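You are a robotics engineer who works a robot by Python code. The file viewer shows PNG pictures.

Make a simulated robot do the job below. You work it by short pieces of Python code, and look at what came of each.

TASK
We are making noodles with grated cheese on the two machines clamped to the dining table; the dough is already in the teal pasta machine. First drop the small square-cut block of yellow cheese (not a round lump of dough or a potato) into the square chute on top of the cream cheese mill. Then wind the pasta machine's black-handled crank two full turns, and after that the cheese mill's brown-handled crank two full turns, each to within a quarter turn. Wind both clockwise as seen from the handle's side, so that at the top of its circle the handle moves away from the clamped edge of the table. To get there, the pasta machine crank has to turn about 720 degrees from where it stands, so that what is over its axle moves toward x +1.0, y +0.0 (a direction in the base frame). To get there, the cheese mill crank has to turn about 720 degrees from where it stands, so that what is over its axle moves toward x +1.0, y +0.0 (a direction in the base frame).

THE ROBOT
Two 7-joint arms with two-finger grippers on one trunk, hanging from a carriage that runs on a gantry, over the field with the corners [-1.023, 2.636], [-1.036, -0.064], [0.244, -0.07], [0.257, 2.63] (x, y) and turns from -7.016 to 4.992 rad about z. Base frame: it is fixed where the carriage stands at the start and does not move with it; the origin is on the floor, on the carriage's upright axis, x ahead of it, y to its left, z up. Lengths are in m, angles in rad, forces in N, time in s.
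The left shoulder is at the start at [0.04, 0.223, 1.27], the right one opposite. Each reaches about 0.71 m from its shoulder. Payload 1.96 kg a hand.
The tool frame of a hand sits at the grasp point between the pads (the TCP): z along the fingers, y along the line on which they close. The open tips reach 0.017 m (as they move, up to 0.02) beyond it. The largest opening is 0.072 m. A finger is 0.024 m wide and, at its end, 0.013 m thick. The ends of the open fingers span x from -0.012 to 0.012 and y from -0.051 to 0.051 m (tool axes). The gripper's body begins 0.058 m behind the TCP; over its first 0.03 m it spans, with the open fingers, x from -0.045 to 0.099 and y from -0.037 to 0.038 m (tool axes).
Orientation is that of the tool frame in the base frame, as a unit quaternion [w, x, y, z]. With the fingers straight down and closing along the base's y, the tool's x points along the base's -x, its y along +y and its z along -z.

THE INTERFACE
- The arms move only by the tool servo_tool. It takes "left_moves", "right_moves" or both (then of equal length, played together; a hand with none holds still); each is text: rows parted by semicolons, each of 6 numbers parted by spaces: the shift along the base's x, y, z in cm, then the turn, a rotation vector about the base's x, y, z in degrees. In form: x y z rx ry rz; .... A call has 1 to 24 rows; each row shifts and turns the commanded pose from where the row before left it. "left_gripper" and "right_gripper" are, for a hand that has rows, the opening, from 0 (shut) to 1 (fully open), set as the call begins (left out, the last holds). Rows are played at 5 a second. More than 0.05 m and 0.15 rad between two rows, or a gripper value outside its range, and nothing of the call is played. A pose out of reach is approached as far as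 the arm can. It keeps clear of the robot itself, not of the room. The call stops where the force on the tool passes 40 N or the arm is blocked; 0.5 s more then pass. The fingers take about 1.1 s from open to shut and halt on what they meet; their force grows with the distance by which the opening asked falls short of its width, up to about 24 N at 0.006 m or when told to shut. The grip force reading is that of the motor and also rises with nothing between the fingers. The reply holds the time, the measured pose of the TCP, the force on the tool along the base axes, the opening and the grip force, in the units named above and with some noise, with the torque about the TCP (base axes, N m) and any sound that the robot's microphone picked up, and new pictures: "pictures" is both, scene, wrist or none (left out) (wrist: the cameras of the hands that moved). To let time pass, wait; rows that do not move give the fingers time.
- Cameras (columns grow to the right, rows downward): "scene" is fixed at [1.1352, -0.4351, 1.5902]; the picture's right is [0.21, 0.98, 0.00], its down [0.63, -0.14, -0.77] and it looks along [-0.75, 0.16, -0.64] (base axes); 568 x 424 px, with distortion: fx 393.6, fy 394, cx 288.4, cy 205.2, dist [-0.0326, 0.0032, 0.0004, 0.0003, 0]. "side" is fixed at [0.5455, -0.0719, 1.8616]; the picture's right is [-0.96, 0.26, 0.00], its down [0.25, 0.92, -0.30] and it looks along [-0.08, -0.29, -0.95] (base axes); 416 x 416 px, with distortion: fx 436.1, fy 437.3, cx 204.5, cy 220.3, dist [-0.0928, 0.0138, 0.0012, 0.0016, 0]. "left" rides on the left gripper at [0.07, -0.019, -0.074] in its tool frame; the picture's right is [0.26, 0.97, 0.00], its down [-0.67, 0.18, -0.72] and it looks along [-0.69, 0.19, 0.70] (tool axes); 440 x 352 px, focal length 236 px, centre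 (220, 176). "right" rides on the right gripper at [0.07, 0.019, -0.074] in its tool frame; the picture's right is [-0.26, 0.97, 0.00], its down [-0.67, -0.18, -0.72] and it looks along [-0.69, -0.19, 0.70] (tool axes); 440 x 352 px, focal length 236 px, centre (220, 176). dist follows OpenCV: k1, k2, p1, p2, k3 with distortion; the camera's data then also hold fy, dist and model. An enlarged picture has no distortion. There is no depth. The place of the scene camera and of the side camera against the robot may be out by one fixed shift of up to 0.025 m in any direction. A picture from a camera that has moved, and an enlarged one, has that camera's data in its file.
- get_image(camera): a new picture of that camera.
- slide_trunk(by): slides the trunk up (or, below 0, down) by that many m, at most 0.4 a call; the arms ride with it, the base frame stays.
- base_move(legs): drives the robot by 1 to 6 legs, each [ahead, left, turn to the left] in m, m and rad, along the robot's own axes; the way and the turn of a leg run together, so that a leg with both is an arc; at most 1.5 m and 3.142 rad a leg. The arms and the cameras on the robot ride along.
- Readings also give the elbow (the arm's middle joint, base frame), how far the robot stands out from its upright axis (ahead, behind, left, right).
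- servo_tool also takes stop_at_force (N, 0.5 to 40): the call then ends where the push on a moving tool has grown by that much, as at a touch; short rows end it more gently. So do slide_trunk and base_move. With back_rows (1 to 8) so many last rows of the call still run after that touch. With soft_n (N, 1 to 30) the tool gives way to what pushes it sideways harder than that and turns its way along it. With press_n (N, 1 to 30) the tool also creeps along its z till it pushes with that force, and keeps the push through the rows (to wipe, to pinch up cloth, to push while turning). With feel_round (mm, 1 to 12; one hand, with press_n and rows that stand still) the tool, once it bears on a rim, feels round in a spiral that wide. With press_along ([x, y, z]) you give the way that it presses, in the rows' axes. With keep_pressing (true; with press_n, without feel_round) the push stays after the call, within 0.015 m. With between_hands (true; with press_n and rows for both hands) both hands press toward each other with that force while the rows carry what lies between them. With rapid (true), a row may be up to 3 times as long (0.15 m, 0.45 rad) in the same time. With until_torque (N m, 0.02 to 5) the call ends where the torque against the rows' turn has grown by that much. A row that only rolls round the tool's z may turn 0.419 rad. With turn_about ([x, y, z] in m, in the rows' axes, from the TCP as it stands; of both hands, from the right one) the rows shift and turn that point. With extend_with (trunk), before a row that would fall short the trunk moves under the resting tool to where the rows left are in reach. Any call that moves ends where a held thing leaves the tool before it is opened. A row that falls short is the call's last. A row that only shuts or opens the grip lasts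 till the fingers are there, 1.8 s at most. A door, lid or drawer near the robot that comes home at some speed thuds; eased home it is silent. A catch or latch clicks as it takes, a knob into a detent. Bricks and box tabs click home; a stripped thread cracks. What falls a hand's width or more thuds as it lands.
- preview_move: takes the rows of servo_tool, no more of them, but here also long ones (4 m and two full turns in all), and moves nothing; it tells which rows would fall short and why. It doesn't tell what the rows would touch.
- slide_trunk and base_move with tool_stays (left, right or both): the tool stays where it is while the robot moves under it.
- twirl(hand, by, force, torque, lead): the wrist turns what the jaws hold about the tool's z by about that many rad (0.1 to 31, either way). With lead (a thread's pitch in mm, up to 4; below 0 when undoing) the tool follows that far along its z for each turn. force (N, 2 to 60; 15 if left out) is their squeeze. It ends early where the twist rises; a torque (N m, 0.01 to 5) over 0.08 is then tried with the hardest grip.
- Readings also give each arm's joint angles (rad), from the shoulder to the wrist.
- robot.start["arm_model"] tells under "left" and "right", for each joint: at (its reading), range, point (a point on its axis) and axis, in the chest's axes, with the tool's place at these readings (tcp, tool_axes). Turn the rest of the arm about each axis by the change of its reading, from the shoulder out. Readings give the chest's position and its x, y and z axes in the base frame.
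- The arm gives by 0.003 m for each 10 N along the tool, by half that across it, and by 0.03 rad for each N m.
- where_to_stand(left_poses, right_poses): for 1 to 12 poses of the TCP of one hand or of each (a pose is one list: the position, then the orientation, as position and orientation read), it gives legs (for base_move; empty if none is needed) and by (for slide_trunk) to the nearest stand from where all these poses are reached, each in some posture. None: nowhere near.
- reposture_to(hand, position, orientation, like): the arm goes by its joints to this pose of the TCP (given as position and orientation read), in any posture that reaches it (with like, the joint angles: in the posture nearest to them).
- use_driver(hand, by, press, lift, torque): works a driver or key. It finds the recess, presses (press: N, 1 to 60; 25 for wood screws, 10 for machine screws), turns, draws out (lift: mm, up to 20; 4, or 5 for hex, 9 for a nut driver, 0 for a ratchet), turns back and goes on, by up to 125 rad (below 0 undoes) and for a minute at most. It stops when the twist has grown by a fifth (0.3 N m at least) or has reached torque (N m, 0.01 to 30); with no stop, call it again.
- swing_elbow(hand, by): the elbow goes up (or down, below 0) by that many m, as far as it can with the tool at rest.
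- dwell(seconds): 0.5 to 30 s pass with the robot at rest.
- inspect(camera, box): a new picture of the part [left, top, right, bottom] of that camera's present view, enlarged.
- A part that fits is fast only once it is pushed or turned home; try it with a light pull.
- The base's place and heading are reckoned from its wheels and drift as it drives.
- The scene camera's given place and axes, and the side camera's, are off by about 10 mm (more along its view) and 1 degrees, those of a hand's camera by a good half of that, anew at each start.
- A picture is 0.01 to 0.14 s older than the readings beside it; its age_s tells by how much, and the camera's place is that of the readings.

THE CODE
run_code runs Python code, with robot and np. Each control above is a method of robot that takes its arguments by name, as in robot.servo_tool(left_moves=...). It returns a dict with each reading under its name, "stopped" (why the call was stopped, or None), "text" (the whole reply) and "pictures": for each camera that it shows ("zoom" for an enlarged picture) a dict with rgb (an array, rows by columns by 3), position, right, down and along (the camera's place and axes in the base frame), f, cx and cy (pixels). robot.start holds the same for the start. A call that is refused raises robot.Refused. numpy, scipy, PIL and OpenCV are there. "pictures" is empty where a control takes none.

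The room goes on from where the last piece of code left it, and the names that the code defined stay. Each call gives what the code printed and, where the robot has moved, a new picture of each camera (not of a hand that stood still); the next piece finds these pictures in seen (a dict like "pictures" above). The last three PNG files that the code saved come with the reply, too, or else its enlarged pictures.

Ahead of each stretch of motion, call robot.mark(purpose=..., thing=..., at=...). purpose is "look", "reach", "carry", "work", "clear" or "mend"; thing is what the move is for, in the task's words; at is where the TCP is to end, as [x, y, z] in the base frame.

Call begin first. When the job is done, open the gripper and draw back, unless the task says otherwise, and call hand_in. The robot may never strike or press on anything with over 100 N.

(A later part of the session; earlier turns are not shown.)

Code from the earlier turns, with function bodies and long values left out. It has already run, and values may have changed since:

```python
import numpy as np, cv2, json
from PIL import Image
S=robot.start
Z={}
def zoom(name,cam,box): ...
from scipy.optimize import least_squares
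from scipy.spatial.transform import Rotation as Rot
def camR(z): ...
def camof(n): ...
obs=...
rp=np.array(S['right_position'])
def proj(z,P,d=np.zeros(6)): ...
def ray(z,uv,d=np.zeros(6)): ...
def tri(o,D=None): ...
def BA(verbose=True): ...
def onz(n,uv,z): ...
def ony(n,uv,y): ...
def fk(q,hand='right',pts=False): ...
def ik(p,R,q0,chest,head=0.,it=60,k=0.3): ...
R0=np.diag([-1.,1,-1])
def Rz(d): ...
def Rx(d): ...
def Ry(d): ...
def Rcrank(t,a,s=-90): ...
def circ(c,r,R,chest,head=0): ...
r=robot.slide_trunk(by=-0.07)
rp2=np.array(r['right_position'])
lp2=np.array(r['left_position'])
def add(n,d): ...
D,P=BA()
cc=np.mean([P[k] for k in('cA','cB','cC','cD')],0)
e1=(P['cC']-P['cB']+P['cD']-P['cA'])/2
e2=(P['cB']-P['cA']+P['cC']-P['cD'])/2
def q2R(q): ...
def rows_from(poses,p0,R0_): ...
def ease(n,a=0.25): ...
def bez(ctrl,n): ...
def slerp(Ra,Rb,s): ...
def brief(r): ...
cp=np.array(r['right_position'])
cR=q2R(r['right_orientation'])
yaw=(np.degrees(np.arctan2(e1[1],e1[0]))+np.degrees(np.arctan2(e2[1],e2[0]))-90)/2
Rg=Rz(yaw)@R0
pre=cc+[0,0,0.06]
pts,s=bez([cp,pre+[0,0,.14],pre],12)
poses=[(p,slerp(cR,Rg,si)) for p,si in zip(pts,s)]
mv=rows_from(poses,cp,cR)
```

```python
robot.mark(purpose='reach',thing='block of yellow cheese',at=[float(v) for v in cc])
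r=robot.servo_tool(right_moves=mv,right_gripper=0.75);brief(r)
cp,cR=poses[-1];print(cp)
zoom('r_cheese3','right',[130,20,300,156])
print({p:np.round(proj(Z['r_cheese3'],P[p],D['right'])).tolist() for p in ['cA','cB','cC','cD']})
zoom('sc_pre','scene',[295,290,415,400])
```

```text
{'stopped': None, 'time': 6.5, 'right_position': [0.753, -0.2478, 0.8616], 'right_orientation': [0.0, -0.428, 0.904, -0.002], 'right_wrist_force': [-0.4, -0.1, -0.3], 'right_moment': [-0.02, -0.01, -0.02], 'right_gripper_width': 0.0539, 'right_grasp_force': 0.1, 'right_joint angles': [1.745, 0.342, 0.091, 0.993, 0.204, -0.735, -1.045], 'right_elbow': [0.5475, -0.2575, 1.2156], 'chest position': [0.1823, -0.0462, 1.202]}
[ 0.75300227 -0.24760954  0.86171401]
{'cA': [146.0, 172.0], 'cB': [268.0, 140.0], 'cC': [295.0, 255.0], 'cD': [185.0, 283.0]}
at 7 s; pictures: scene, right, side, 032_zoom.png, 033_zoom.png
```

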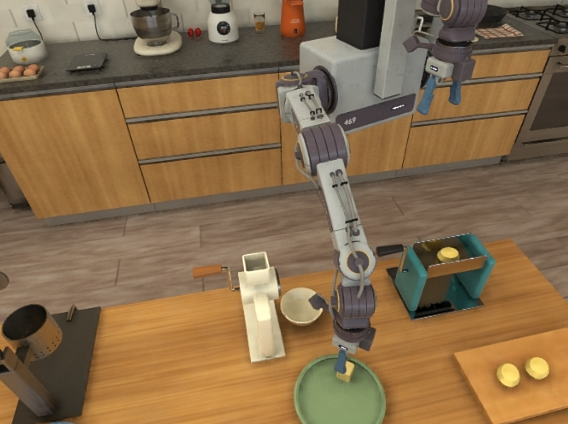

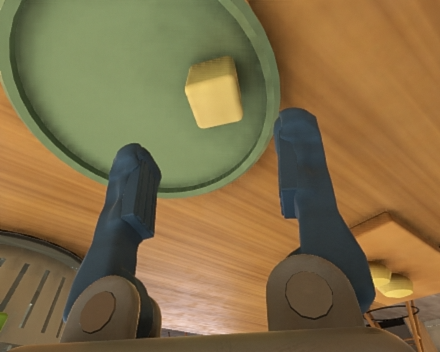

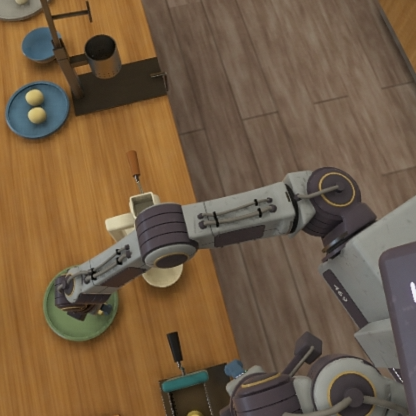

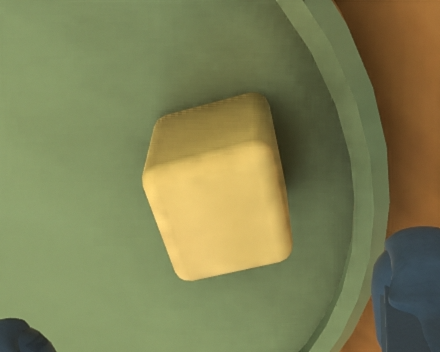

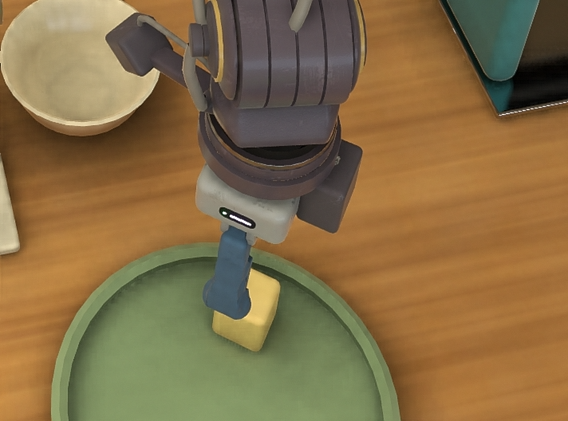

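```python
add('r_cheese3',{'cA':(143,173),'cB':(271,140),'cC':(292,256),'cD':(181,281)})
D,P=BA(False)
cc=np.mean([P[k] for k in('cA','cB','cC','cD')],0);print(cc)
for k,uv in (('cA',(157,117)),('cB',(265,91))):
    hs=np.arange(0.02,0.045,0.0005);print(k,hs[np.argmin([np.linalg.norm(proj(Z['r_cheese3'],P[k]-[0,0,h],D['right'])-uv) for h in hs])])
g=cc+[0,0,0.000]
def go(poses,**kw):
    global cp,cR,r
    r=robot.servo_tool(right_moves=rows_from(poses,cp,cR),**kw)
    if r['stopped']: cp=np.array(r['right_position']);cR=q2R(r['right_orientation']);print(r['text'])
    else: cp,cR=np.array(poses[-1][0]),poses[-1][1]
    brief(r);return r
robot.mark(purpose='reach',thing='block of yellow cheese',at=[float(v) for v in g])
pts,s=bez([cp,g],5)
go([(p,cR) for p in pts])
if not r['stopped']: go([(cp,cR)],right_gripper=0.28);print(r['text'])
zoom('sc_grip','scene',[305,330,395,400])
```

```text
[ 0.75367058 -0.24788408  0.80195824]
cA 0.032000000000000015
cB 0.02900000000000001
{'stopped': None, 'time': 8.0, 'right_position': [0.7523, -0.2476, 0.8024], 'right_orientation': [-0.002, -0.427, 0.904, -0.001], 'right_wrist_force': [0.4, 0.3, -0.1], 'right_moment': [0.04, 0.03, 0.02], 'right_gripper_width': 0.0539, 'right_grasp_force': 0.1, 'right_joint angles': [1.491, 0.318, 0.127, 0.726, 0.143, -0.763, -1.011], 'right_elbow': [0.5423, -0.2476, 1.1538], 'chest position': [0.1823, -0.0462, 1.202]}
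{'stopped': None, 'time': 9.1, 'right_position': [0.7531, -0.2469, 0.8026], 'right_orientation': [-0.001, -0.427, 0.904, -0.001], 'right_wrist_force': [1.2, -0.1, 0.5], 'right_moment': [-0.02, 0.02, 0.02], 'right_gripper_width': 0.0301, 'right_grasp_force': 20.9, 'right_joint angles': [1.489, 0.316, 0.127, 0.724, 0.145, -0.764, -1.011], 'right_elbow': [0.5423, -0.2476, 1.1538], 'chest position': [0.1824, -0.0462, 1.202]}
time: 9.1
left_position: [0.49, -0.0018, 1.2594]
left_orientation: [0.0, -0.149, 0.989, 0.0]
left_wrist_force: [-1.4, 0.3, -0.8]
left_mean force: [0.19, -0.23, 0.0]
left_moment: [0.02, -0.01, -0.01]
left_gripper_width: 0.0722
left_grasp_force: 0.0
left_joint angles: [2.866, -0.241, 0.946, 1.318, 0.707, -1.438, 0.262]
left_elbow: [0.2604, 0.1228, 1.4345]
right_position: [0.7531, -0.2469, 0.8026]
right_orientation: [-0.001, -0.427, 0.904, -0.001]
right_wrist_force: [1.2, -0.1, 0.5]
right_mean force: [0.05, -0.16, 0.18]
right_moment: [-0.02, 0.02, 0.02]
right_gripper_width: 0.0301
right_grasp_force: 20.9
right_joint angles: [1.489, 0.316, 0.127, 0.724, 0.145, -0.764, -1.011]
right_elbow: [0.5423, -0.2476, 1.1538]
right joints allow a turn about the tool's z of: [4.538, -2.793]
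trunk travel left (down, up): [-0.523, 0.317]
robot x, y, heading: [0.1826, -0.0459, 0.296]
stands out: [0.534, 0.094, 0.284, 0.405]
chest position: [0.1824, -0.0462, 1.202]
chest axes: [[0.9558, 0.2942, 0.0], [-0.2942, 0.9558, 0.0], [0.0, 0.0, 1.0]]
at 9 s; pictures: scene, right, side, 037_zoom.png
```

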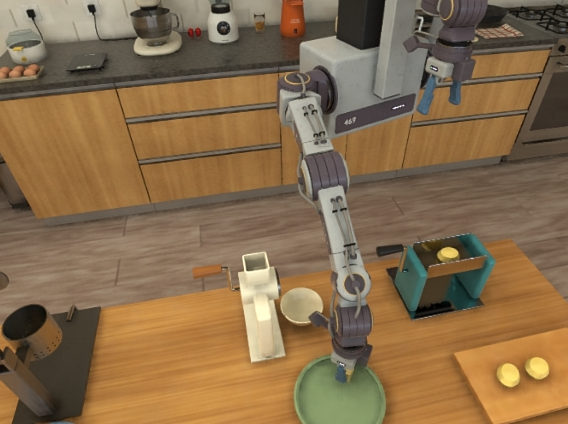

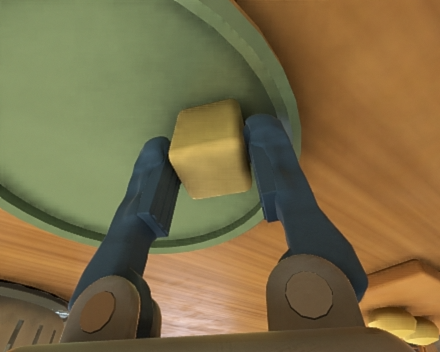

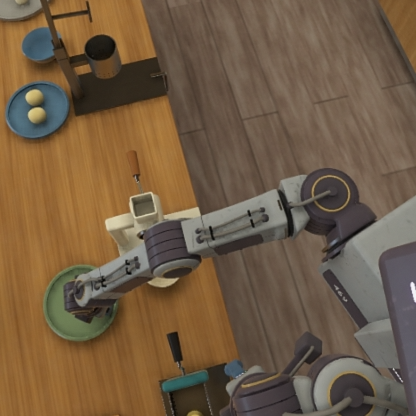

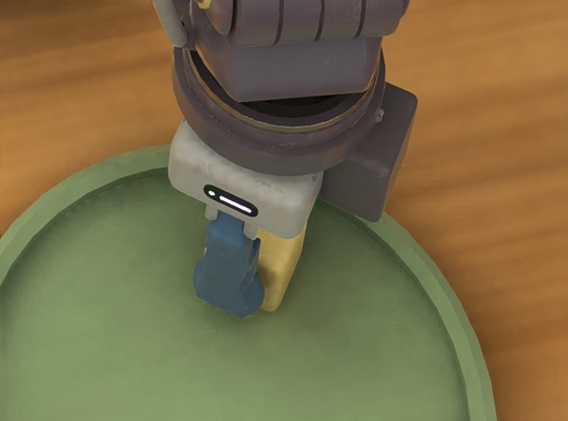

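```python
ch=np.mean([P[k] for k in('ch_mm','ch_mp','ch_pp','ch_pm')],0);print(ch)
end=ch+[0,0,0.05];Rc=Rz(89)@R0
pts,s=bez([cp,cp+[0,0,.2],[.70,-.30,1.09],end+[0.01,0.01,.05],end],16)
poses=[(p,slerp(cR,Rc,max(0,(si-.08)/.92))) for p,si in zip(pts,s)]
print(np.round(pts,3))
pv=robot.preview_move(right_moves=rows_from(poses,cp,cR))['text'];print(pv)
if 'every row is in reach' in pv:
    robot.mark(purpose='carry',thing='block of yellow cheese',at=[float(v) for v in ch+[0,0,.025]])
    go(poses)
    zoom('r_chute3','right',[130,40,330,200])
    print({p:np.round(proj(Z['r_chute3'],P[p],D['right'])).tolist() for p in ['ch_mm','ch_mp','ch_pp','ch_pm']})
    zoom('sc_chute3','scene',[205,215,300,286])
```

```text
[ 0.58034672 -0.40385335  0.984276  ]
[[ 0.754 -0.248  0.806]
 [ 0.754 -0.248  0.82 ]
 [ 0.753 -0.249  0.842]
 [ 0.751 -0.251  0.873]
 [ 0.746 -0.255  0.908]
 [ 0.74  -0.261  0.942]
 [ 0.729 -0.271  0.974]
 [ 0.716 -0.283  1.004]
 [ 0.698 -0.3    1.03 ]
 [ 0.676 -0.319  1.05 ]
 [ 0.651 -0.341  1.062]
 [ 0.625 -0.365  1.065]
 [ 0.602 -0.385  1.06 ]
 [ 0.587 -0.397  1.049]
 [ 0.581 -0.403  1.038]
 [ 0.58  -0.404  1.034]]
every row is in reach
{'stopped': None, 'time': 12.8, 'right_position': [0.5805, -0.404, 1.0368], 'right_orientation': [-0.001, -0.7, 0.714, 0.0], 'right_wrist_force': [0.1, 0.2, -0.2], 'right_moment': [0.0, -0.01, 0.0], 'right_gripper_width': 0.0301, 'right_grasp_force': 21.0, 'right_joint angles': [2.789, 0.375, -0.691, 2.009, 0.059, -0.625, -2.058], 'right_elbow': [0.4153, -0.323, 1.412], 'chest position': [0.1823, -0.0462, 1.202]}
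{'ch_mm': [259.0, 22.0], 'ch_mp': [289.0, 206.0], 'ch_pp': [126.0, 240.0], 'ch_pm': [48.0, 82.0]}
at 13 s; pictures: scene, right, side, 041_zoom.png, 042_zoom.png
```

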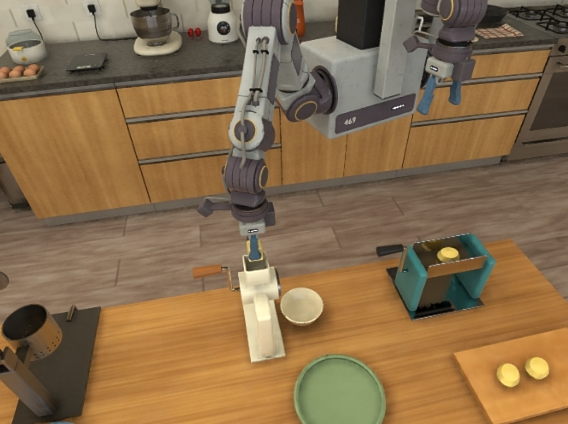

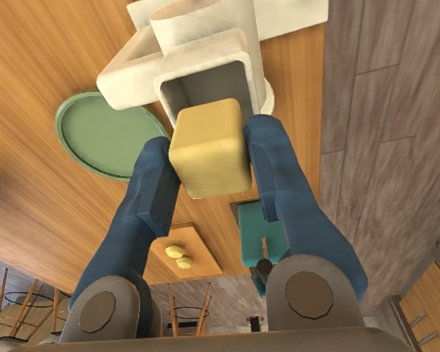

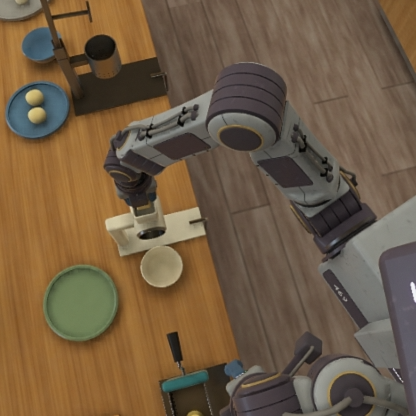

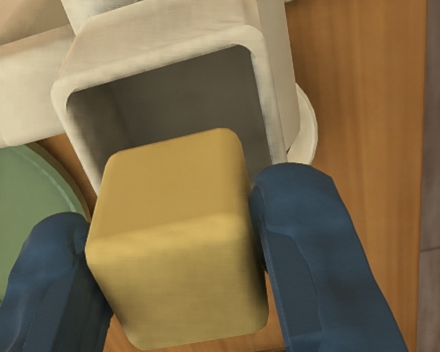

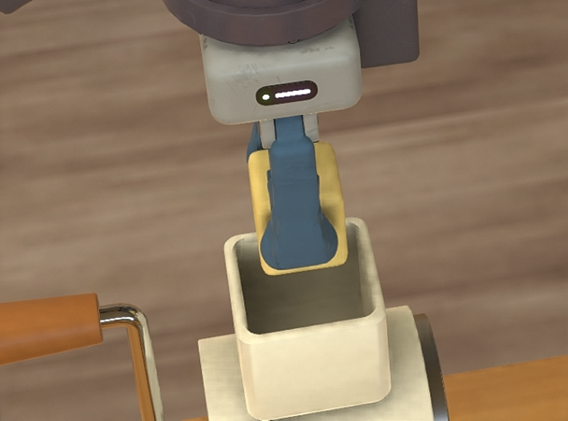

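```python
add('r_chute3',{'ch_mm':(259,27),'ch_pm':(52,86)})
D,P=BA(False)
ch=np.mean([P[k] for k in('ch_mm','ch_mp','ch_pp','ch_pm')],0);print(ch)
end=ch+[0,0,0.0235]
robot.mark(purpose='carry',thing='block of yellow cheese',at=[float(v) for v in end])
pts,s=bez([cp,end],3)
go([(p,cR) for p in pts],stop_at_force=5)
if not r['stopped']:
    robot.mark(purpose='clear',thing='block of yellow cheese',at=[float(v) for v in end])
    go([(cp,cR)],right_gripper=0.7)
zoom('sc_chute4','scene',[205,215,300,286])
zoom('r_chute4','right',[130,60,330,220])
zoom('r_pasta4','right',[215,200,315,300])
```

```text
[ 0.57930482 -0.40356351  0.98430932]
{'stopped': None, 'time': 14.4, 'right_position': [0.5792, -0.4032, 1.0093], 'right_orientation': [-0.002, -0.7, 0.714, -0.001], 'right_wrist_force': [0.4, -0.4, -0.4], 'right_moment': [-0.01, -0.02, 0.01], 'right_gripper_width': 0.0301, 'right_grasp_force': 21.0, 'right_joint angles': [2.721, 0.422, -0.674, 2.016, 0.047, -0.539, -2.054], 'right_elbow': [0.4314, -0.3298, 1.4039], 'chest position': [0.1823, -0.0462, 1.202]}
{'stopped': None, 'time': 15.1, 'right_position': [0.5792, -0.4032, 1.0091], 'right_orientation': [-0.002, -0.7, 0.714, -0.001], 'right_wrist_force': [0.0, 0.7, 0.1], 'right_moment': [-0.01, 0.04, 0.0], 'right_gripper_width': 0.0509, 'right_grasp_force': 0.1, 'right_joint angles': [2.721, 0.422, -0.674, 2.016, 0.047, -0.539, -2.054], 'right_elbow': [0.4314, -0.3298, 1.4039], 'chest position': [0.1824, -0.0462, 1.202]}
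at 15 s; pictures: scene, right, side, 046_zoom.png, 047_zoom.png, 048_zoom.png
```

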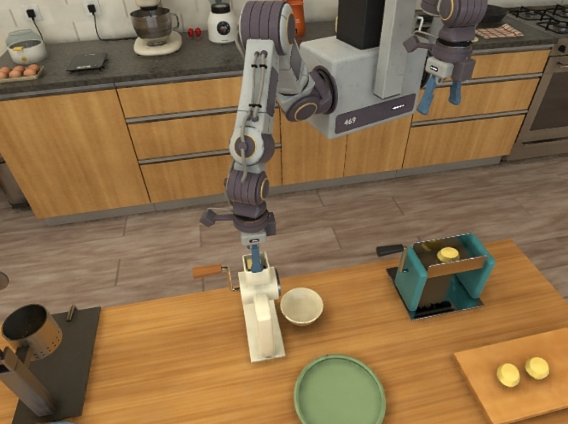

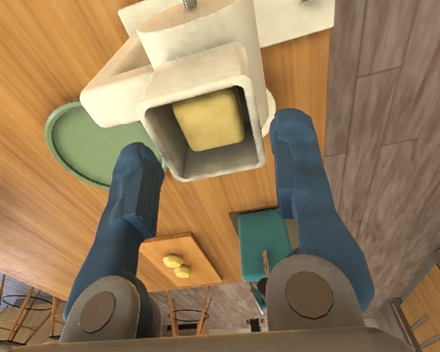

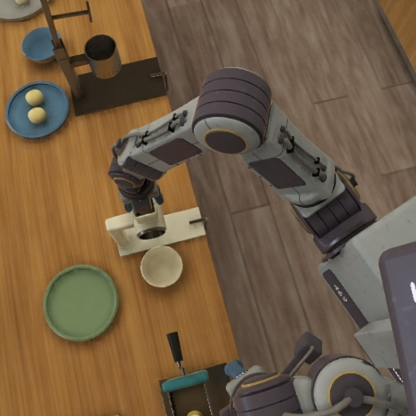

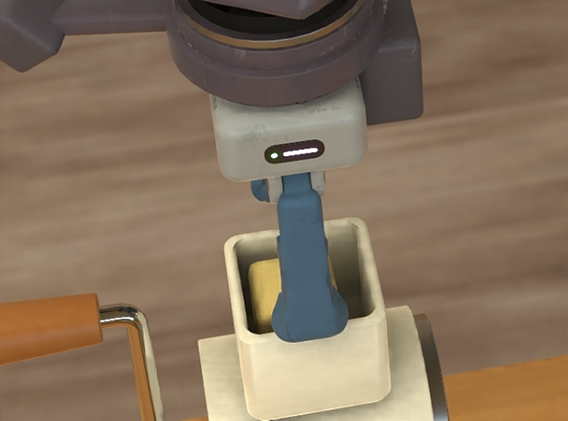

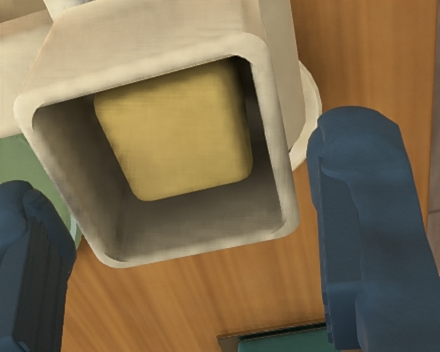

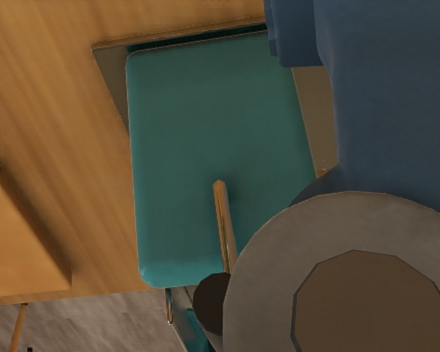

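```python
print({p:np.round(proj(Z['r_pasta4'],P[p],D['right'])).tolist() for p in ['p_axbend','pb_pm','ph_free']})
add('r_pasta4',{'p_axbend':(220,187),'pb_pm':(92,46)})
add('r_chute4',{'ch_mm':(264,35),'ch_pm':(15,97),'ch_pp':(109,266),'ch_mp':(297,233)})
D,P=BA(False)
for k in ('ph_free','ph_in','p_topbend','p_axbend','p_axin','pb_pm'):print(k,np.round(P[k],4))
Rk=Rz(-0.7)@Rcrank(18,0,90)
hp=P['ph_free']*.6+P['ph_in']*.4
pre=hp-0.055*Rk[:,2]
pts,s=bez([cp,cp+[0,0,.06],pre-0.06*Rk[:,2],pre],12)
poses=[(p,slerp(cR,Rk,si)) for p,si in zip(pts,s)]
pv=robot.preview_move(right_moves=rows_from(poses,cp,cR))['text'];print(pv)
if 'every row is in reach' in pv:
    robot.mark(purpose='reach',thing="pasta machine's black-handled crank",at=[float(v) for v in hp])
    go(poses)
    zoom('r_pasta5','right',[110,10,350,202])
    print({p:np.round(proj(Z['r_pasta5'],P[p],D['right'])).tolist() for p in ['ph_free','ph_in','p_topbend','p_axbend','p_axin','pb_pm','pb_mm']})
    zoom('sc_pasta5','scene',[345,195,445,295])
```

```text
{'p_axbend': [221.0, 180.0], 'pb_pm': [94.0, 47.0], 'ph_free': [225.0, 298.0]}
ph_free [ 0.5867 -0.1307  0.959 ]
ph_in [ 0.5869 -0.0728  0.9601]
p_topbend [ 0.5876 -0.0602  0.9576]
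p_axbend [ 0.5876 -0.0593  0.8762]
p_axin [ 0.5871 -0.0416  0.8755]
pb_pm [ 0.6569 -0.0425  0.7658]
every row is in reach
{'stopped': None, 'time': 17.9, 'right_position': [0.5861, -0.1234, 1.012], 'right_orientation': [0.113, -0.693, 0.704, 0.11], 'right_wrist_force': [0.8, -0.1, -0.1], 'right_moment': [-0.01, 0.0, -0.02], 'right_gripper_width': 0.0509, 'right_grasp_force': 0.0, 'right_joint angles': [2.594, 0.248, 0.026, 2.128, -0.091, -0.393, -1.335], 'right_elbow': [0.4551, -0.2618, 1.4018], 'chest position': [0.1824, -0.0463, 1.202]}
{'ph_free': [157.0, 122.0], 'ph_in': [209.0, 243.0], 'p_topbend': [215.0, 255.0], 'p_axbend': [200.0, 120.0], 'p_axin': [210.0, 145.0], 'pb_pm': [97.0, 55.0], 'pb_mm': [351.0, -24.0]}
at 18 s; pictures: scene, right, side, 052_zoom.png, 053_zoom.png
```

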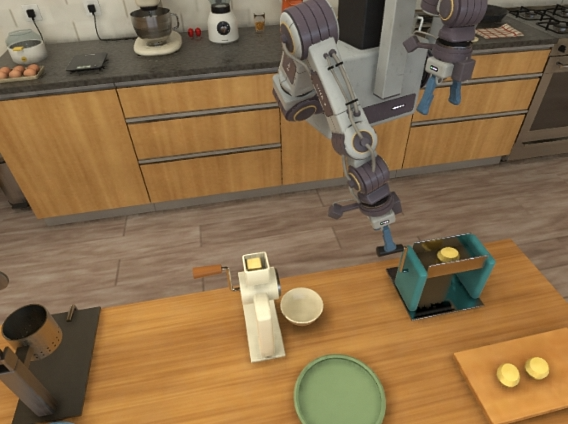

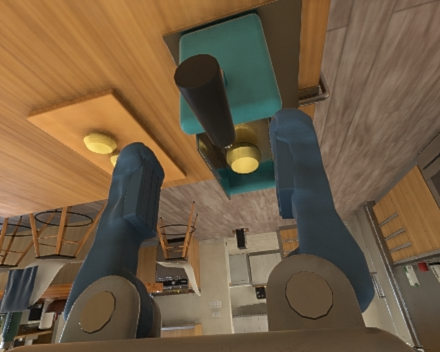

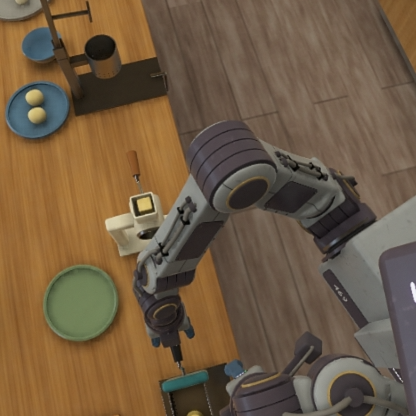

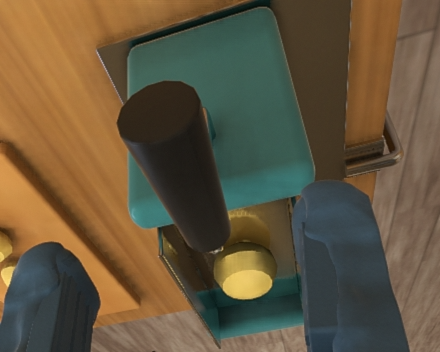

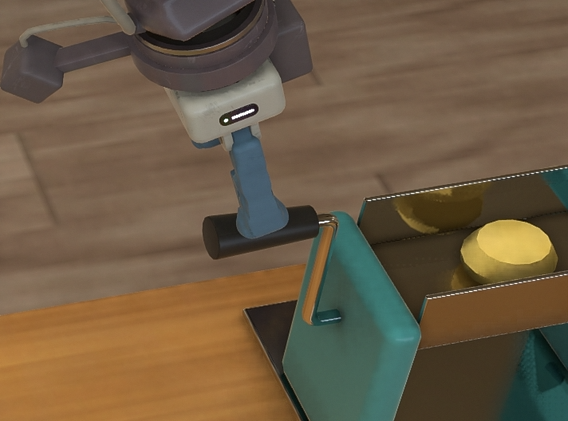

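```python
add('r_pasta5',{'ph_free':(159,112),'ph_in':(208,237),'pb_pm':(96,48)})
D,P=BA(False)
for k in ('ph_free','ph_in','p_topbend','p_axbend','p_axin','pb_pm','mh_free','mh_in','m_axbend'):print(k,np.round(P[k],4))
def big(name,cam,box,fn):
    z=zoom(name,cam,box);im=cv2.resize(z['rgb'],None,fx=2,fy=2,interpolation=cv2.INTER_CUBIC);return z,im
def mark(im,z,Q,cam,col=(255,0,0)):
    u=proj(z,Q,D[cam])*2;cv2.drawMarker(im,(int(round(u[0])),int(round(u[1]))),col,cv2.MARKER_CROSS,9,1)
z,im=big('sc_pc','scene',[372,236,428,278],'a')
for y in (-.131,-.1,-.073,-.066): mark(im,z,[.587,y,.9585],'scene')
for y in (-.06,-.052,-.045): mark(im,z,[.587,y,.8745],'scene')
Image.fromarray(im).save('a.png')
z,im=big('sc_mc','scene',[188,255,248,300],'b')
for y in (-.535,-.5,-.476,-.47): mark(im,z,[.578,y,.980],'scene')
for y in (-.463,-.455,-.448): mark(im,z,[.578,y,.906],'scene')
Image.fromarray(im).save('b.png')
z,im=big('l_pc','left',[90,15,175,75],'c')
for y in (-.131,-.1,-.073,-.066): mark(im,z,[.587,y,.9585],'left')
for y in (-.06,-.052,-.045): mark(im,z,[.587,y,.8745],'left')
Image.fromarray(im).save('c.png')
```

```text
ph_free [ 0.5867 -0.1312  0.9561]
ph_in [ 0.5873 -0.0733  0.9568]
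p_topbend [ 0.5875 -0.0606  0.9552]
p_axbend [ 0.5875 -0.0598  0.8741]
p_axin [ 0.587  -0.0422  0.8732]
pb_pm [ 0.6568 -0.0435  0.7641]
mh_free [ 0.5776 -0.5351  0.9793]
mh_in [ 0.5791 -0.4759  0.9794]
m_axbend [ 0.5779 -0.4629  0.9057]
at 18 s; pictures: a.png, b.png, c.png
```

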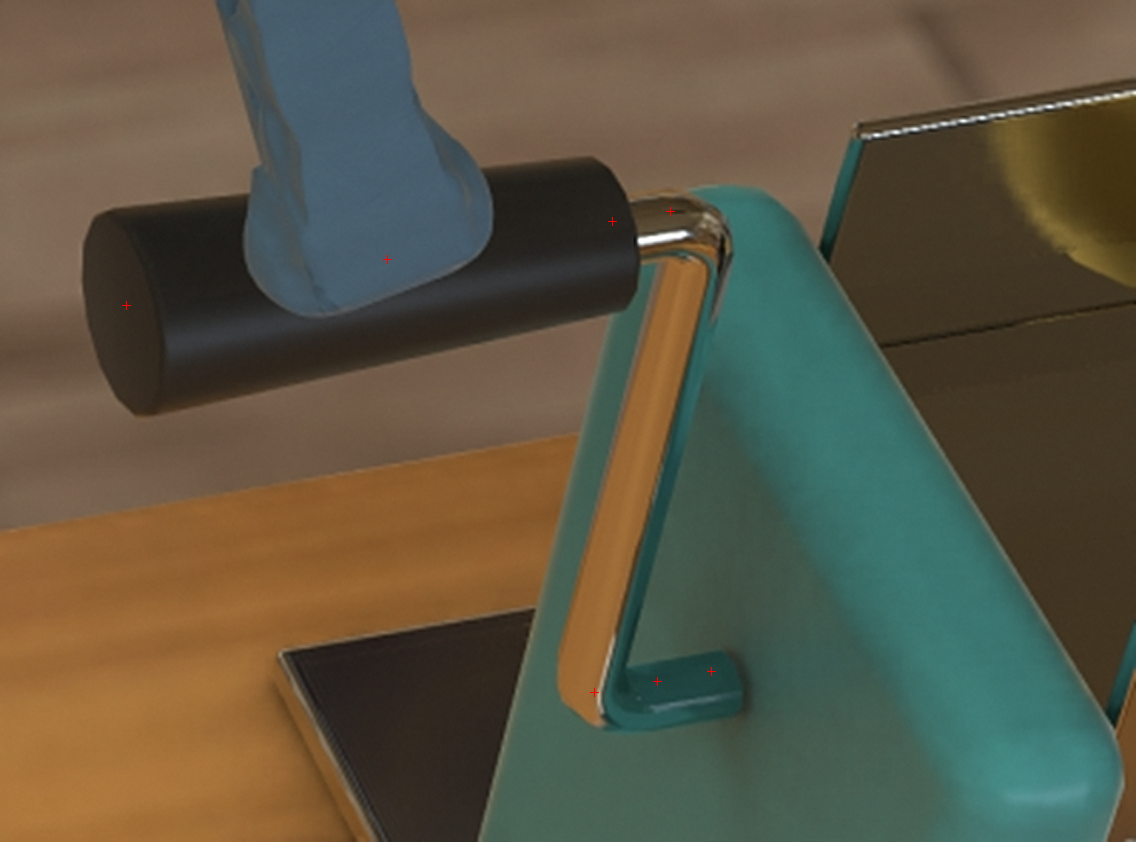

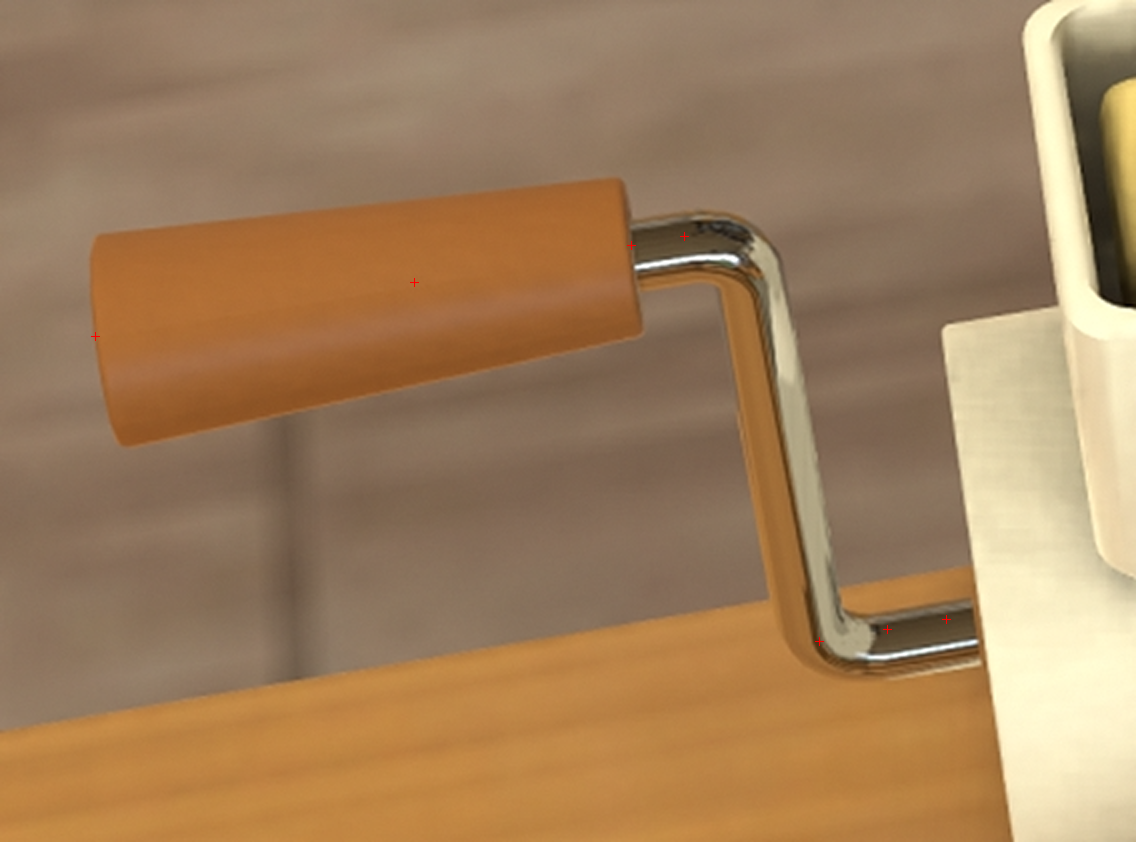

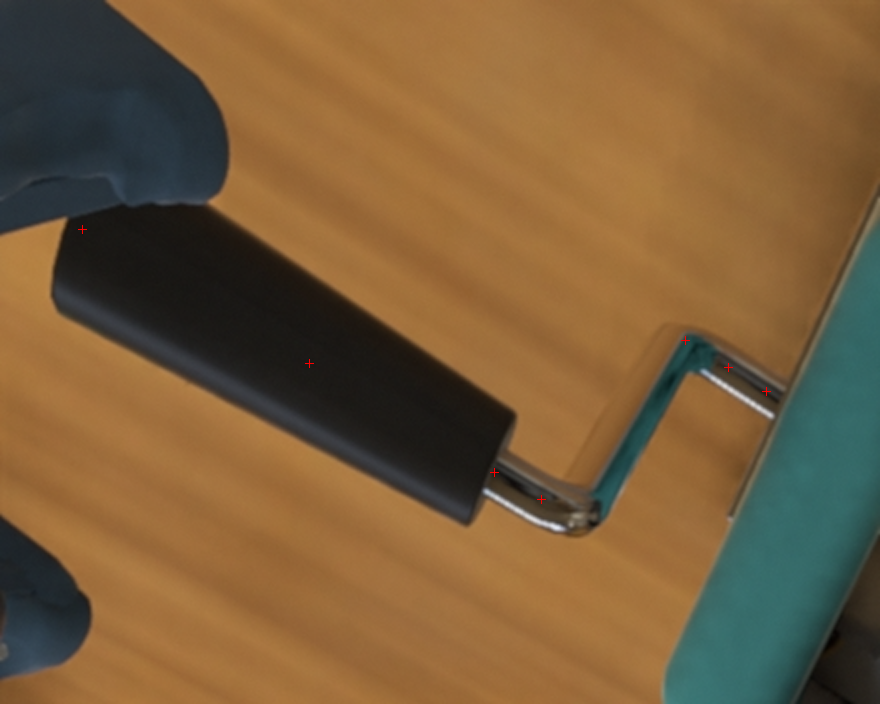

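```python
hp=np.array([0.587,-0.108,0.9566])
g=hp-0.004*Rk[:,2]
robot.mark(purpose='reach',thing="pasta machine's black-handled crank",at=[float(v) for v in g])
pts,s=bez([cp,g],5)
go([(p,Rk) for p in pts])
if not r['stopped']:
    go([(cp,cR)],right_gripper=0.0);print(r.get('right_mean force'))
zoom('r_pasta6','right',[130,60,330,220])
zoom('sc_pasta6','scene',[345,195,445,295])
```

```text
{'stopped': None, 'time': 19.5, 'right_position': [0.5882, -0.1078, 0.9602], 'right_orientation': [0.114, -0.692, 0.704, 0.11], 'right_wrist_force': [-0.5, 0.1, 0.3], 'right_moment': [0.01, -0.01, 0.0], 'right_gripper_width': 0.0509, 'right_grasp_force': 0.1, 'right_joint angles': [2.395, 0.22, 0.068, 2.07, -0.105, -0.251, -1.335], 'right_elbow': [0.4854, -0.2423, 1.3677], 'chest position': [0.1824, -0.0462, 1.202]}
{'stopped': None, 'time': 20.6, 'right_position': [0.5883, -0.1076, 0.9608], 'right_orientation': [0.114, -0.692, 0.704, 0.109], 'right_wrist_force': [2.0, 0.8, 0.4], 'right_moment': [0.0, -0.01, -0.04], 'right_gripper_width': 0.0171, 'right_grasp_force': 23.7, 'right_joint angles': [2.391, 0.22, 0.07, 2.068, -0.105, -0.25, -1.333], 'right_elbow': [0.4858, -0.2374, 1.3692], 'chest position': [0.1828, -0.0462, 1.202]}
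[1.47, 0.35, -0.12]
at 21 s; pictures: scene, right, side, 060_zoom.png, 061_zoom.png
```

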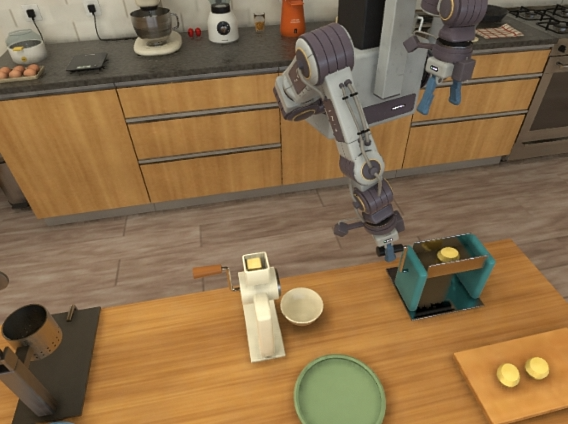

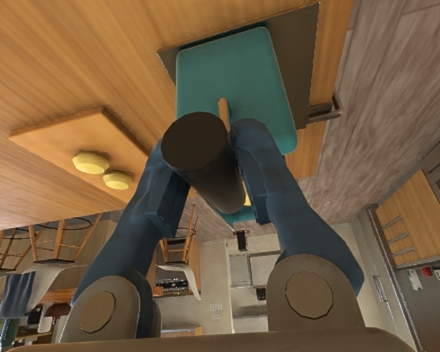

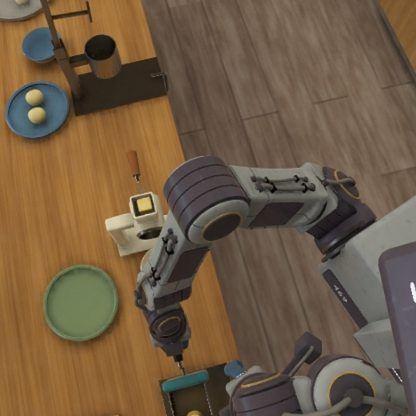

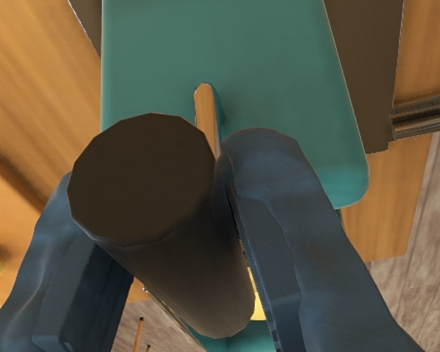

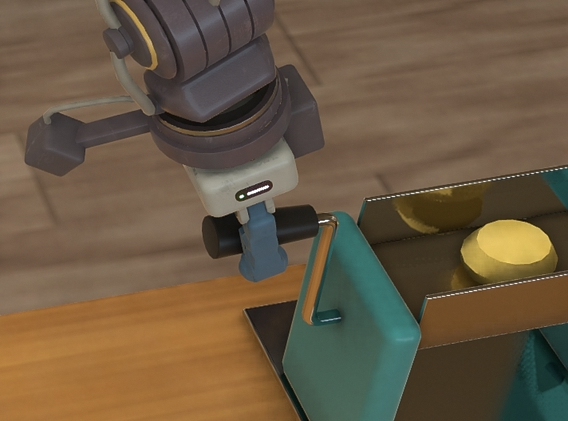

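```python
ex=Rz(-0.5)@np.array([1.,0,0]);ez=np.array([0,0,1.])
rad=0.084;C=cp+[0.001,0,-rad];ang=0.
def arc(a0,a1,n,a=0.12):
    return [(C+rad*(np.sin(t)*ex+np.cos(t)*ez),Rk) for t in np.radians(a0+(a1-a0)*ease(n,a))]
print(robot.preview_move(right_moves=rows_from(arc(0,360,24),cp,cR))['text'])
def wind(a1,n,thing,a=0.12):
    global ang
    poses=arc(ang,a1,n,a)
    robot.mark(purpose='work',thing=thing,at=[float(v) for v in poses[-1][0]])
    go(poses);ang=a1
    d=np.array(r['right_position'])-C;t=np.arctan2(d@ex,d@ez);F=np.array(r['right_wrist_force'])
    er=np.sin(t)*ex+np.cos(t)*ez;et=np.cos(t)*ex-np.sin(t)*ez
    print('angle',np.degrees(t).round(1),'r',np.hypot(d@ex,d@ez).round(4),'Fr',(F@er).round(1),'Ft',(F@et).round(1),[l for l in r['text'].split('\n') if 'sound' in l or 'hear' in l])
PT="pasta machine's black-handled crank"
wind(120,14,PT,0.2)
zoom('r_pasta7','right',[130,60,330,220])
zoom('sc_pasta7','scene',[350,215,500,327])
```

```text
every row is in reach
{'stopped': None, 'time': 23.8, 'right_position': [0.6715, -0.1088, 0.8397], 'right_orientation': [0.115, -0.694, 0.702, 0.112], 'right_wrist_force': [21.3, 1.6, 3.3], 'right_moment': [0.17, 0.47, 0.11], 'right_gripper_width': 0.0056, 'right_grasp_force': 23.8, 'right_joint angles': [1.833, 0.222, 0.089, 1.443, -0.19, -0.342, -1.386], 'right_elbow': [0.5466, -0.2257, 1.2392], 'chest position': [0.1861, -0.0464, 1.1999]}
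angle 113.7 r 0.0912 Fr 18.2 Ft -11.6 []
at 24 s; pictures: scene, right, left, side, 065_zoom.png, 066_zoom.png
```

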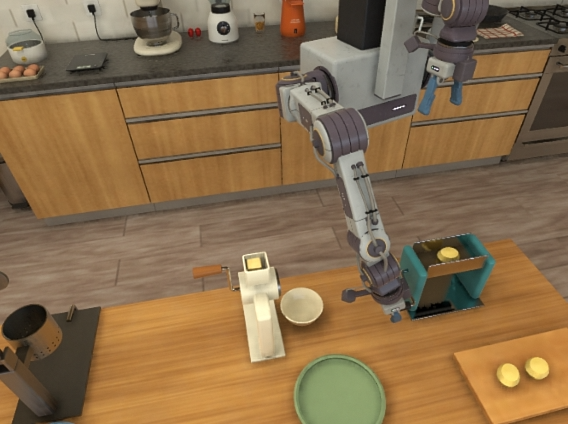

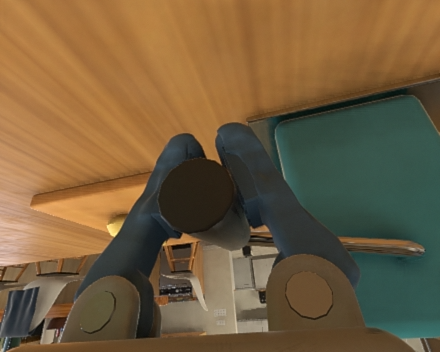

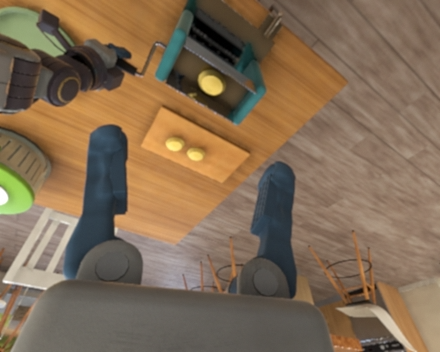

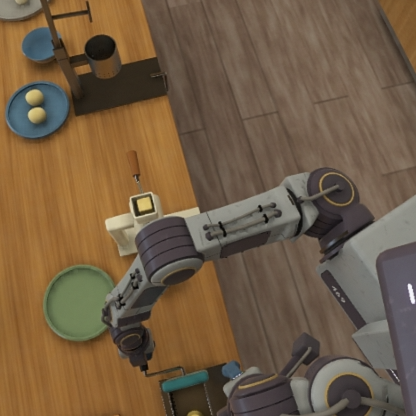

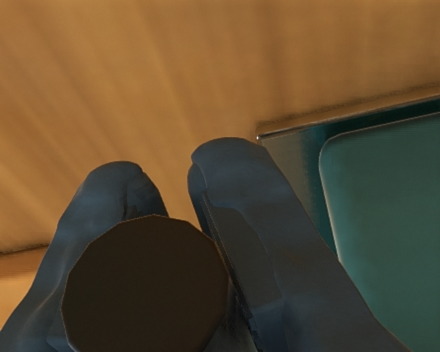

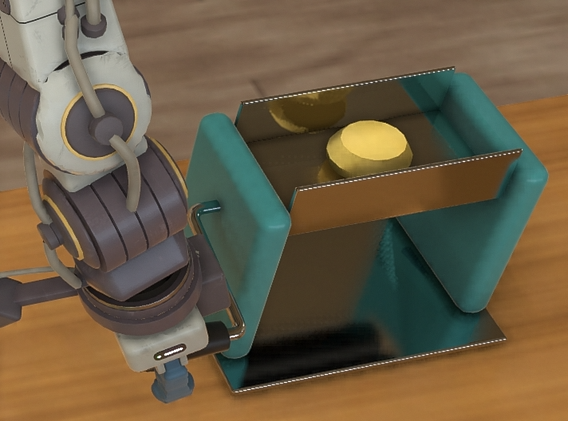

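```python
print(r['text'])
z=zoom('r_pasta8','right',[140,145,265,245])
a=cv2.resize(Z['r_pasta6']['rgb'][95:265,50:240],None,fx=4,fy=4,interpolation=cv2.INTER_CUBIC)
b=cv2.resize(z['rgb'],None,fx=2,fy=2,interpolation=cv2.INTER_CUBIC)
gam=lambda im:(255*(im/255.)**0.55).astype(np.uint8)
Image.fromarray(gam(a)).save('a.png');Image.fromarray(gam(b)).save('b.png')
z1=zoom('sd_p8','side',[110,320,206,416]);z2=zoom('l_p8','left',[95,20,185,110])
print(z1['rgb'].shape,z2['rgb'].shape)
im=np.zeros((416,416+z2['rgb'].shape[1],3),np.uint8);im[:,:416]=z1['rgb'];im[:z2['rgb'].shape[0],416:]=z2['rgb'];Image.fromarray(im).save('c.png')
```

```text
time: 23.8
left_position: [0.4939, -0.0017, 1.2605]
left_orientation: [0.002, -0.149, 0.989, 0.0]
left_wrist_force: [0.8, -0.2, 0.5]
left_moment: [-0.03, 0.02, 0.01]
left_gripper_width: 0.0722
left_grasp_force: 0.0
left_joint angles: [2.866, -0.241, 0.946, 1.318, 0.707, -1.438, 0.262]
left_elbow: [0.2604, 0.1228, 1.4345]
right_position: [0.6715, -0.1088, 0.8397]
right_orientation: [0.115, -0.694, 0.702, 0.112]
right_wrist_force: [21.3, 1.6, 3.3]
right_moment: [0.17, 0.47, 0.11]
right_gripper_width: 0.0056
right_grasp_force: 23.8
right_joint angles: [1.833, 0.222, 0.089, 1.443, -0.19, -0.342, -1.386]
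right_elbow: [0.5466, -0.2257, 1.2392]
right joints allow a turn about the tool's z of: [5.236, -2.443]
trunk travel left (down, up): [-0.523, 0.317]
robot x, y, heading: [0.1791, -0.0476, 0.296]
stands out: [0.486, 0.094, 0.283, 0.332]
chest position: [0.1861, -0.0464, 1.1999]
chest axes: [[0.9557, 0.2943, 0.0034], [-0.2943, 0.9557, -0.0007], [-0.0035, -0.0003, 1.0]]
(416, 416, 3) (352, 440, 3)
at 24 s; pictures: a.png, b.png, c.png
```

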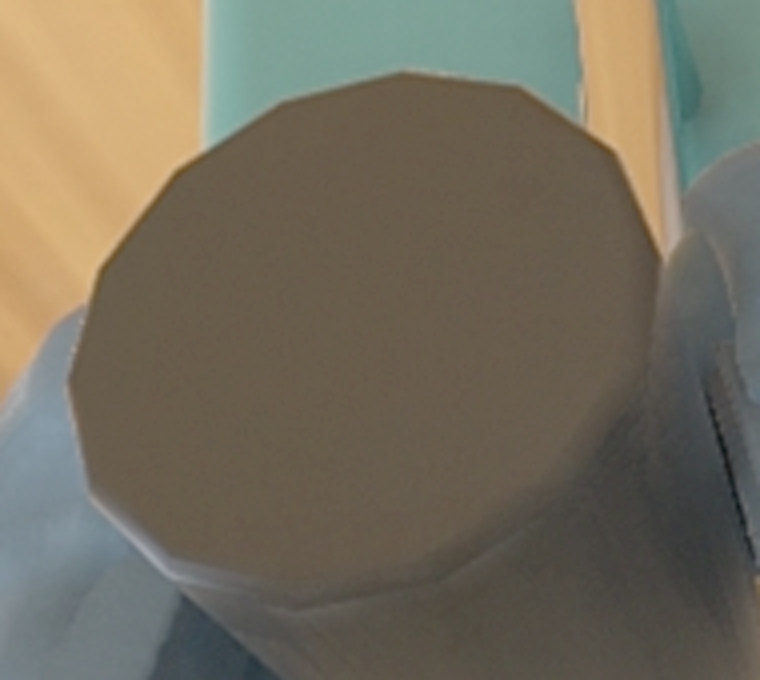

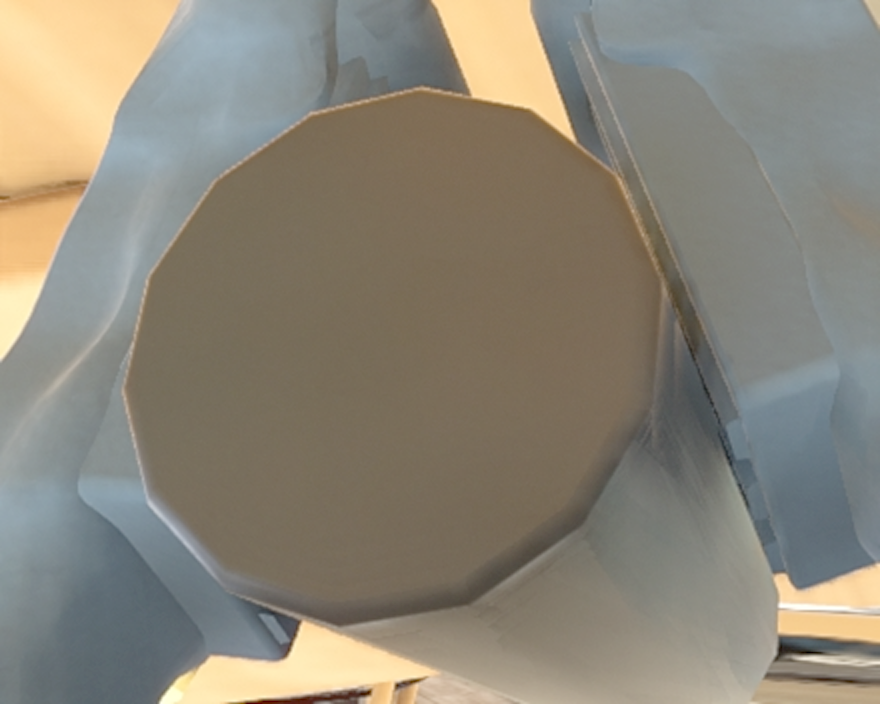

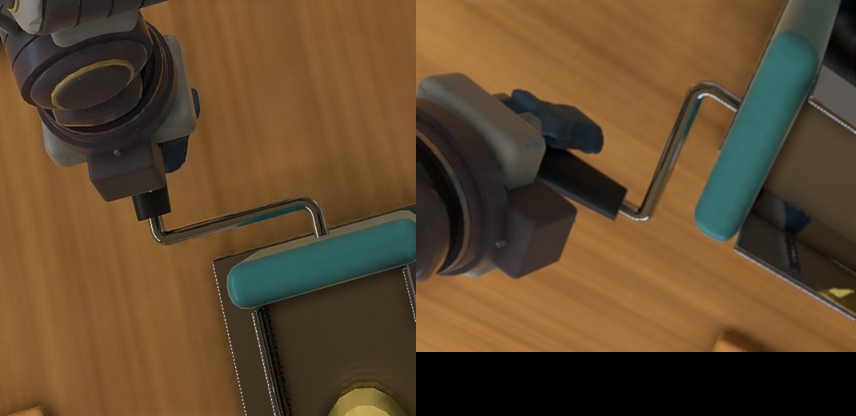

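```python
va=np.array([(91,492),(69,388),(100,270),(178,172),(284,103),(405,71),(520,87),(614,151),(660,260)])/4+[50,95]
vb=np.array([(148,496),(125,390),(148,280),(216,181),(312,113),(422,87),(530,109),(617,176),(662,285)])/2
def phase(n,v,y=-0.1312):
    Q=np.array([ony(n,u,y) for u in v])[:,[0,2]]
    A=np.c_[2*Q,np.ones(len(Q))];s=np.linalg.lstsq(A,(Q**2).sum(1),rcond=None)[0];c=s[:2];R=np.sqrt(s[2]+c@c)
    an=np.degrees(np.arctan2(Q[:,0]-c[0],Q[:,1]-c[1]))%360
    return c.round(4),R.round(4),an.round(1),(an%(360/14)).round(1)
print(phase('r_pasta6',va));print(phase('r_pasta8',vb))
h=tri({'sd_p8':(154,216),'l_p8':(621-416,204),'sc_pasta7':(226,336)},D);print(h,np.degrees(np.arctan2(h[0]-.5873,h[2]-.8724)),np.hypot(h[0]-.5873,h[2]-.8724))
h=ony('sc_pasta7',(226,336),-.0735);print(h,np.degrees(np.arctan2(h[0]-.5873,h[2]-.8724)),np.hypot(h[0]-.5873,h[2]-.8724))
```

```text
(array([0.5854, 0.9558]), np.float64(0.0118), array([ 64.8,  89.7, 116.5, 141.8, 166.8, 192.1, 217.6, 244.4, 271.7]), array([13.3, 12.6, 13.6, 13.2, 12.5, 12.1, 11.9, 12.9, 14.6]))
(array([0.6696, 0.8549]), np.float64(0.0121), array([ 63.6,  88.4, 113.3, 139.3, 165. , 190.6, 216.8, 243.1, 269.6]), array([12.1, 11.2, 10.4, 10.7, 10.7, 10.6, 11.1, 11.7, 12.5]))
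[ 0.67100601 -0.07456598  0.8556918 ] 101.28821204703355 0.0853572545236114
[ 0.67182066 -0.0735      0.85628744] 100.79305708520882 0.08604275792440297
at 24 s; pictures: none, as the robot has not moved
```

```python
Rt=q2R(r['right_orientation']);pt=np.array(r['right_position'])
def sym(n,items,pt,Rt):
    f=lambda x:np.concatenate([proj(Z[n],pt+Rt@(x*np.array([sx,sy,1])),D[camof(n)])-np.array(uv) for sx,sy,uv in items])
    s=least_squares(f,[.01,.02,-.02]);return s.x.round(4),s.fun.round(1)
h2=lambda a,b:(a/2,b/2)
print('pad rear inner',sym('r_pasta8',[(1,1,h2(738,394)),(-1,1,h2(790,588)),(-1,-1,h2(290,658))],pt,Rt))
print('step outer',sym('r_pasta8',[(1,1,h2(835,362)),(-1,1,h2(870,565)),(1,-1,h2(80,485)),(-1,-1,h2(210,655))],pt,Rt))
Z['r_start']=S['pictures']['right']
print('open pad rear',sym('r_start',[(1,-1,(122,217)),(-1,-1,(143,237)),(1,1,(298,186)),(-1,1,(297,216))],rp,R0))
print('pivot',sym('r_start',[(1,-1,(95,313)),(1,1,(309,293))],rp,R0))
def ontoolx(n,uv,x,p,R):
    c,v=ray(Z[n],uv,D[camof(n)]);c=R.T@(c-p);v=R.T@v;return (c+v*(x-c[0])/v[0]).round(4)
for nm,uv,x in (('pivL',(209,190),-.011),('pivR',(351,177),-.011),('padrearL',(207,268),-.008),('padrearR',(364,251),-.008),('stepL',(195,268),-.008),('neckL',(201,218),-.008),('palmL',(200,180),-.019),('palmR',(360,163),-.019),('tipL',(176,367),-.008),('tipR',(412,342),-.008),('outL',(148,330),0),('outR',(433,315),0),('outL2',(163,200),0)):
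    print(nm,ontoolx('sc_rtip',uv,x,rp,R0))
z=zoom('r_fing','right',[60,110,380,352]);Image.fromarray(gam(cv2.resize(z['rgb'],None,fx=2,fy=2,interpolation=cv2.INTER_CUBIC))).save('a.png')
z=zoom('sc_lf','scene',[405,50,480,120]);Image.fromarray(cv2.resize(z['rgb'],None,fx=2,fy=2,interpolation=cv2.INTER_CUBIC)).save('b.png')
Image.fromarray(cv2.resize(Z['sc_rtip']['rgb'][120:400,120:460],None,fx=3,fy=3,interpolation=cv2.INTER_CUBIC)).save('c.png')
```

```text
pad rear inner (array([ 0.0086,  0.0145, -0.0209]), array([ -9.6,  -3.5,  -3.1,   0.7, -15.1,   2.1]))
step outer (array([ 0.0081,  0.0186, -0.02  ]), array([-13.2,   1. ,  -6. ,  -3.7, -13. ,   1.5,  -9.7,  -1.4]))
open pad rear (array([ 0.0078,  0.0304, -0.0175]), array([ 0.9, -1. ,  1.1,  0.8, -0.4,  0.9,  2.2, -0.6]))
pivot (array([ 0.0111,  0.0258, -0.0492]), array([-0.1, -1.2,  0.1,  1. ]))
pivL [-0.011  -0.0271 -0.052 ]
pivR [-0.011   0.0228 -0.0514]
padrearL [-0.008  -0.0305 -0.0219]
padrearR [-0.008   0.0261 -0.0219]
stepL [-0.008  -0.0347 -0.0224]
neckL [-0.008  -0.0307 -0.0408]
palmL [-0.019  -0.0303 -0.0593]
palmR [-0.019   0.0252 -0.0596]
tipL [-0.008  -0.0456  0.0152]
tipR [-0.008  0.042  0.016]
outL [ 0.     -0.0537  0.0034]
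outR [0.     0.0516 0.0102]
outL2 [ 0.     -0.0427 -0.0452]
at 24 s; pictures: a.png, b.png, c.png
```

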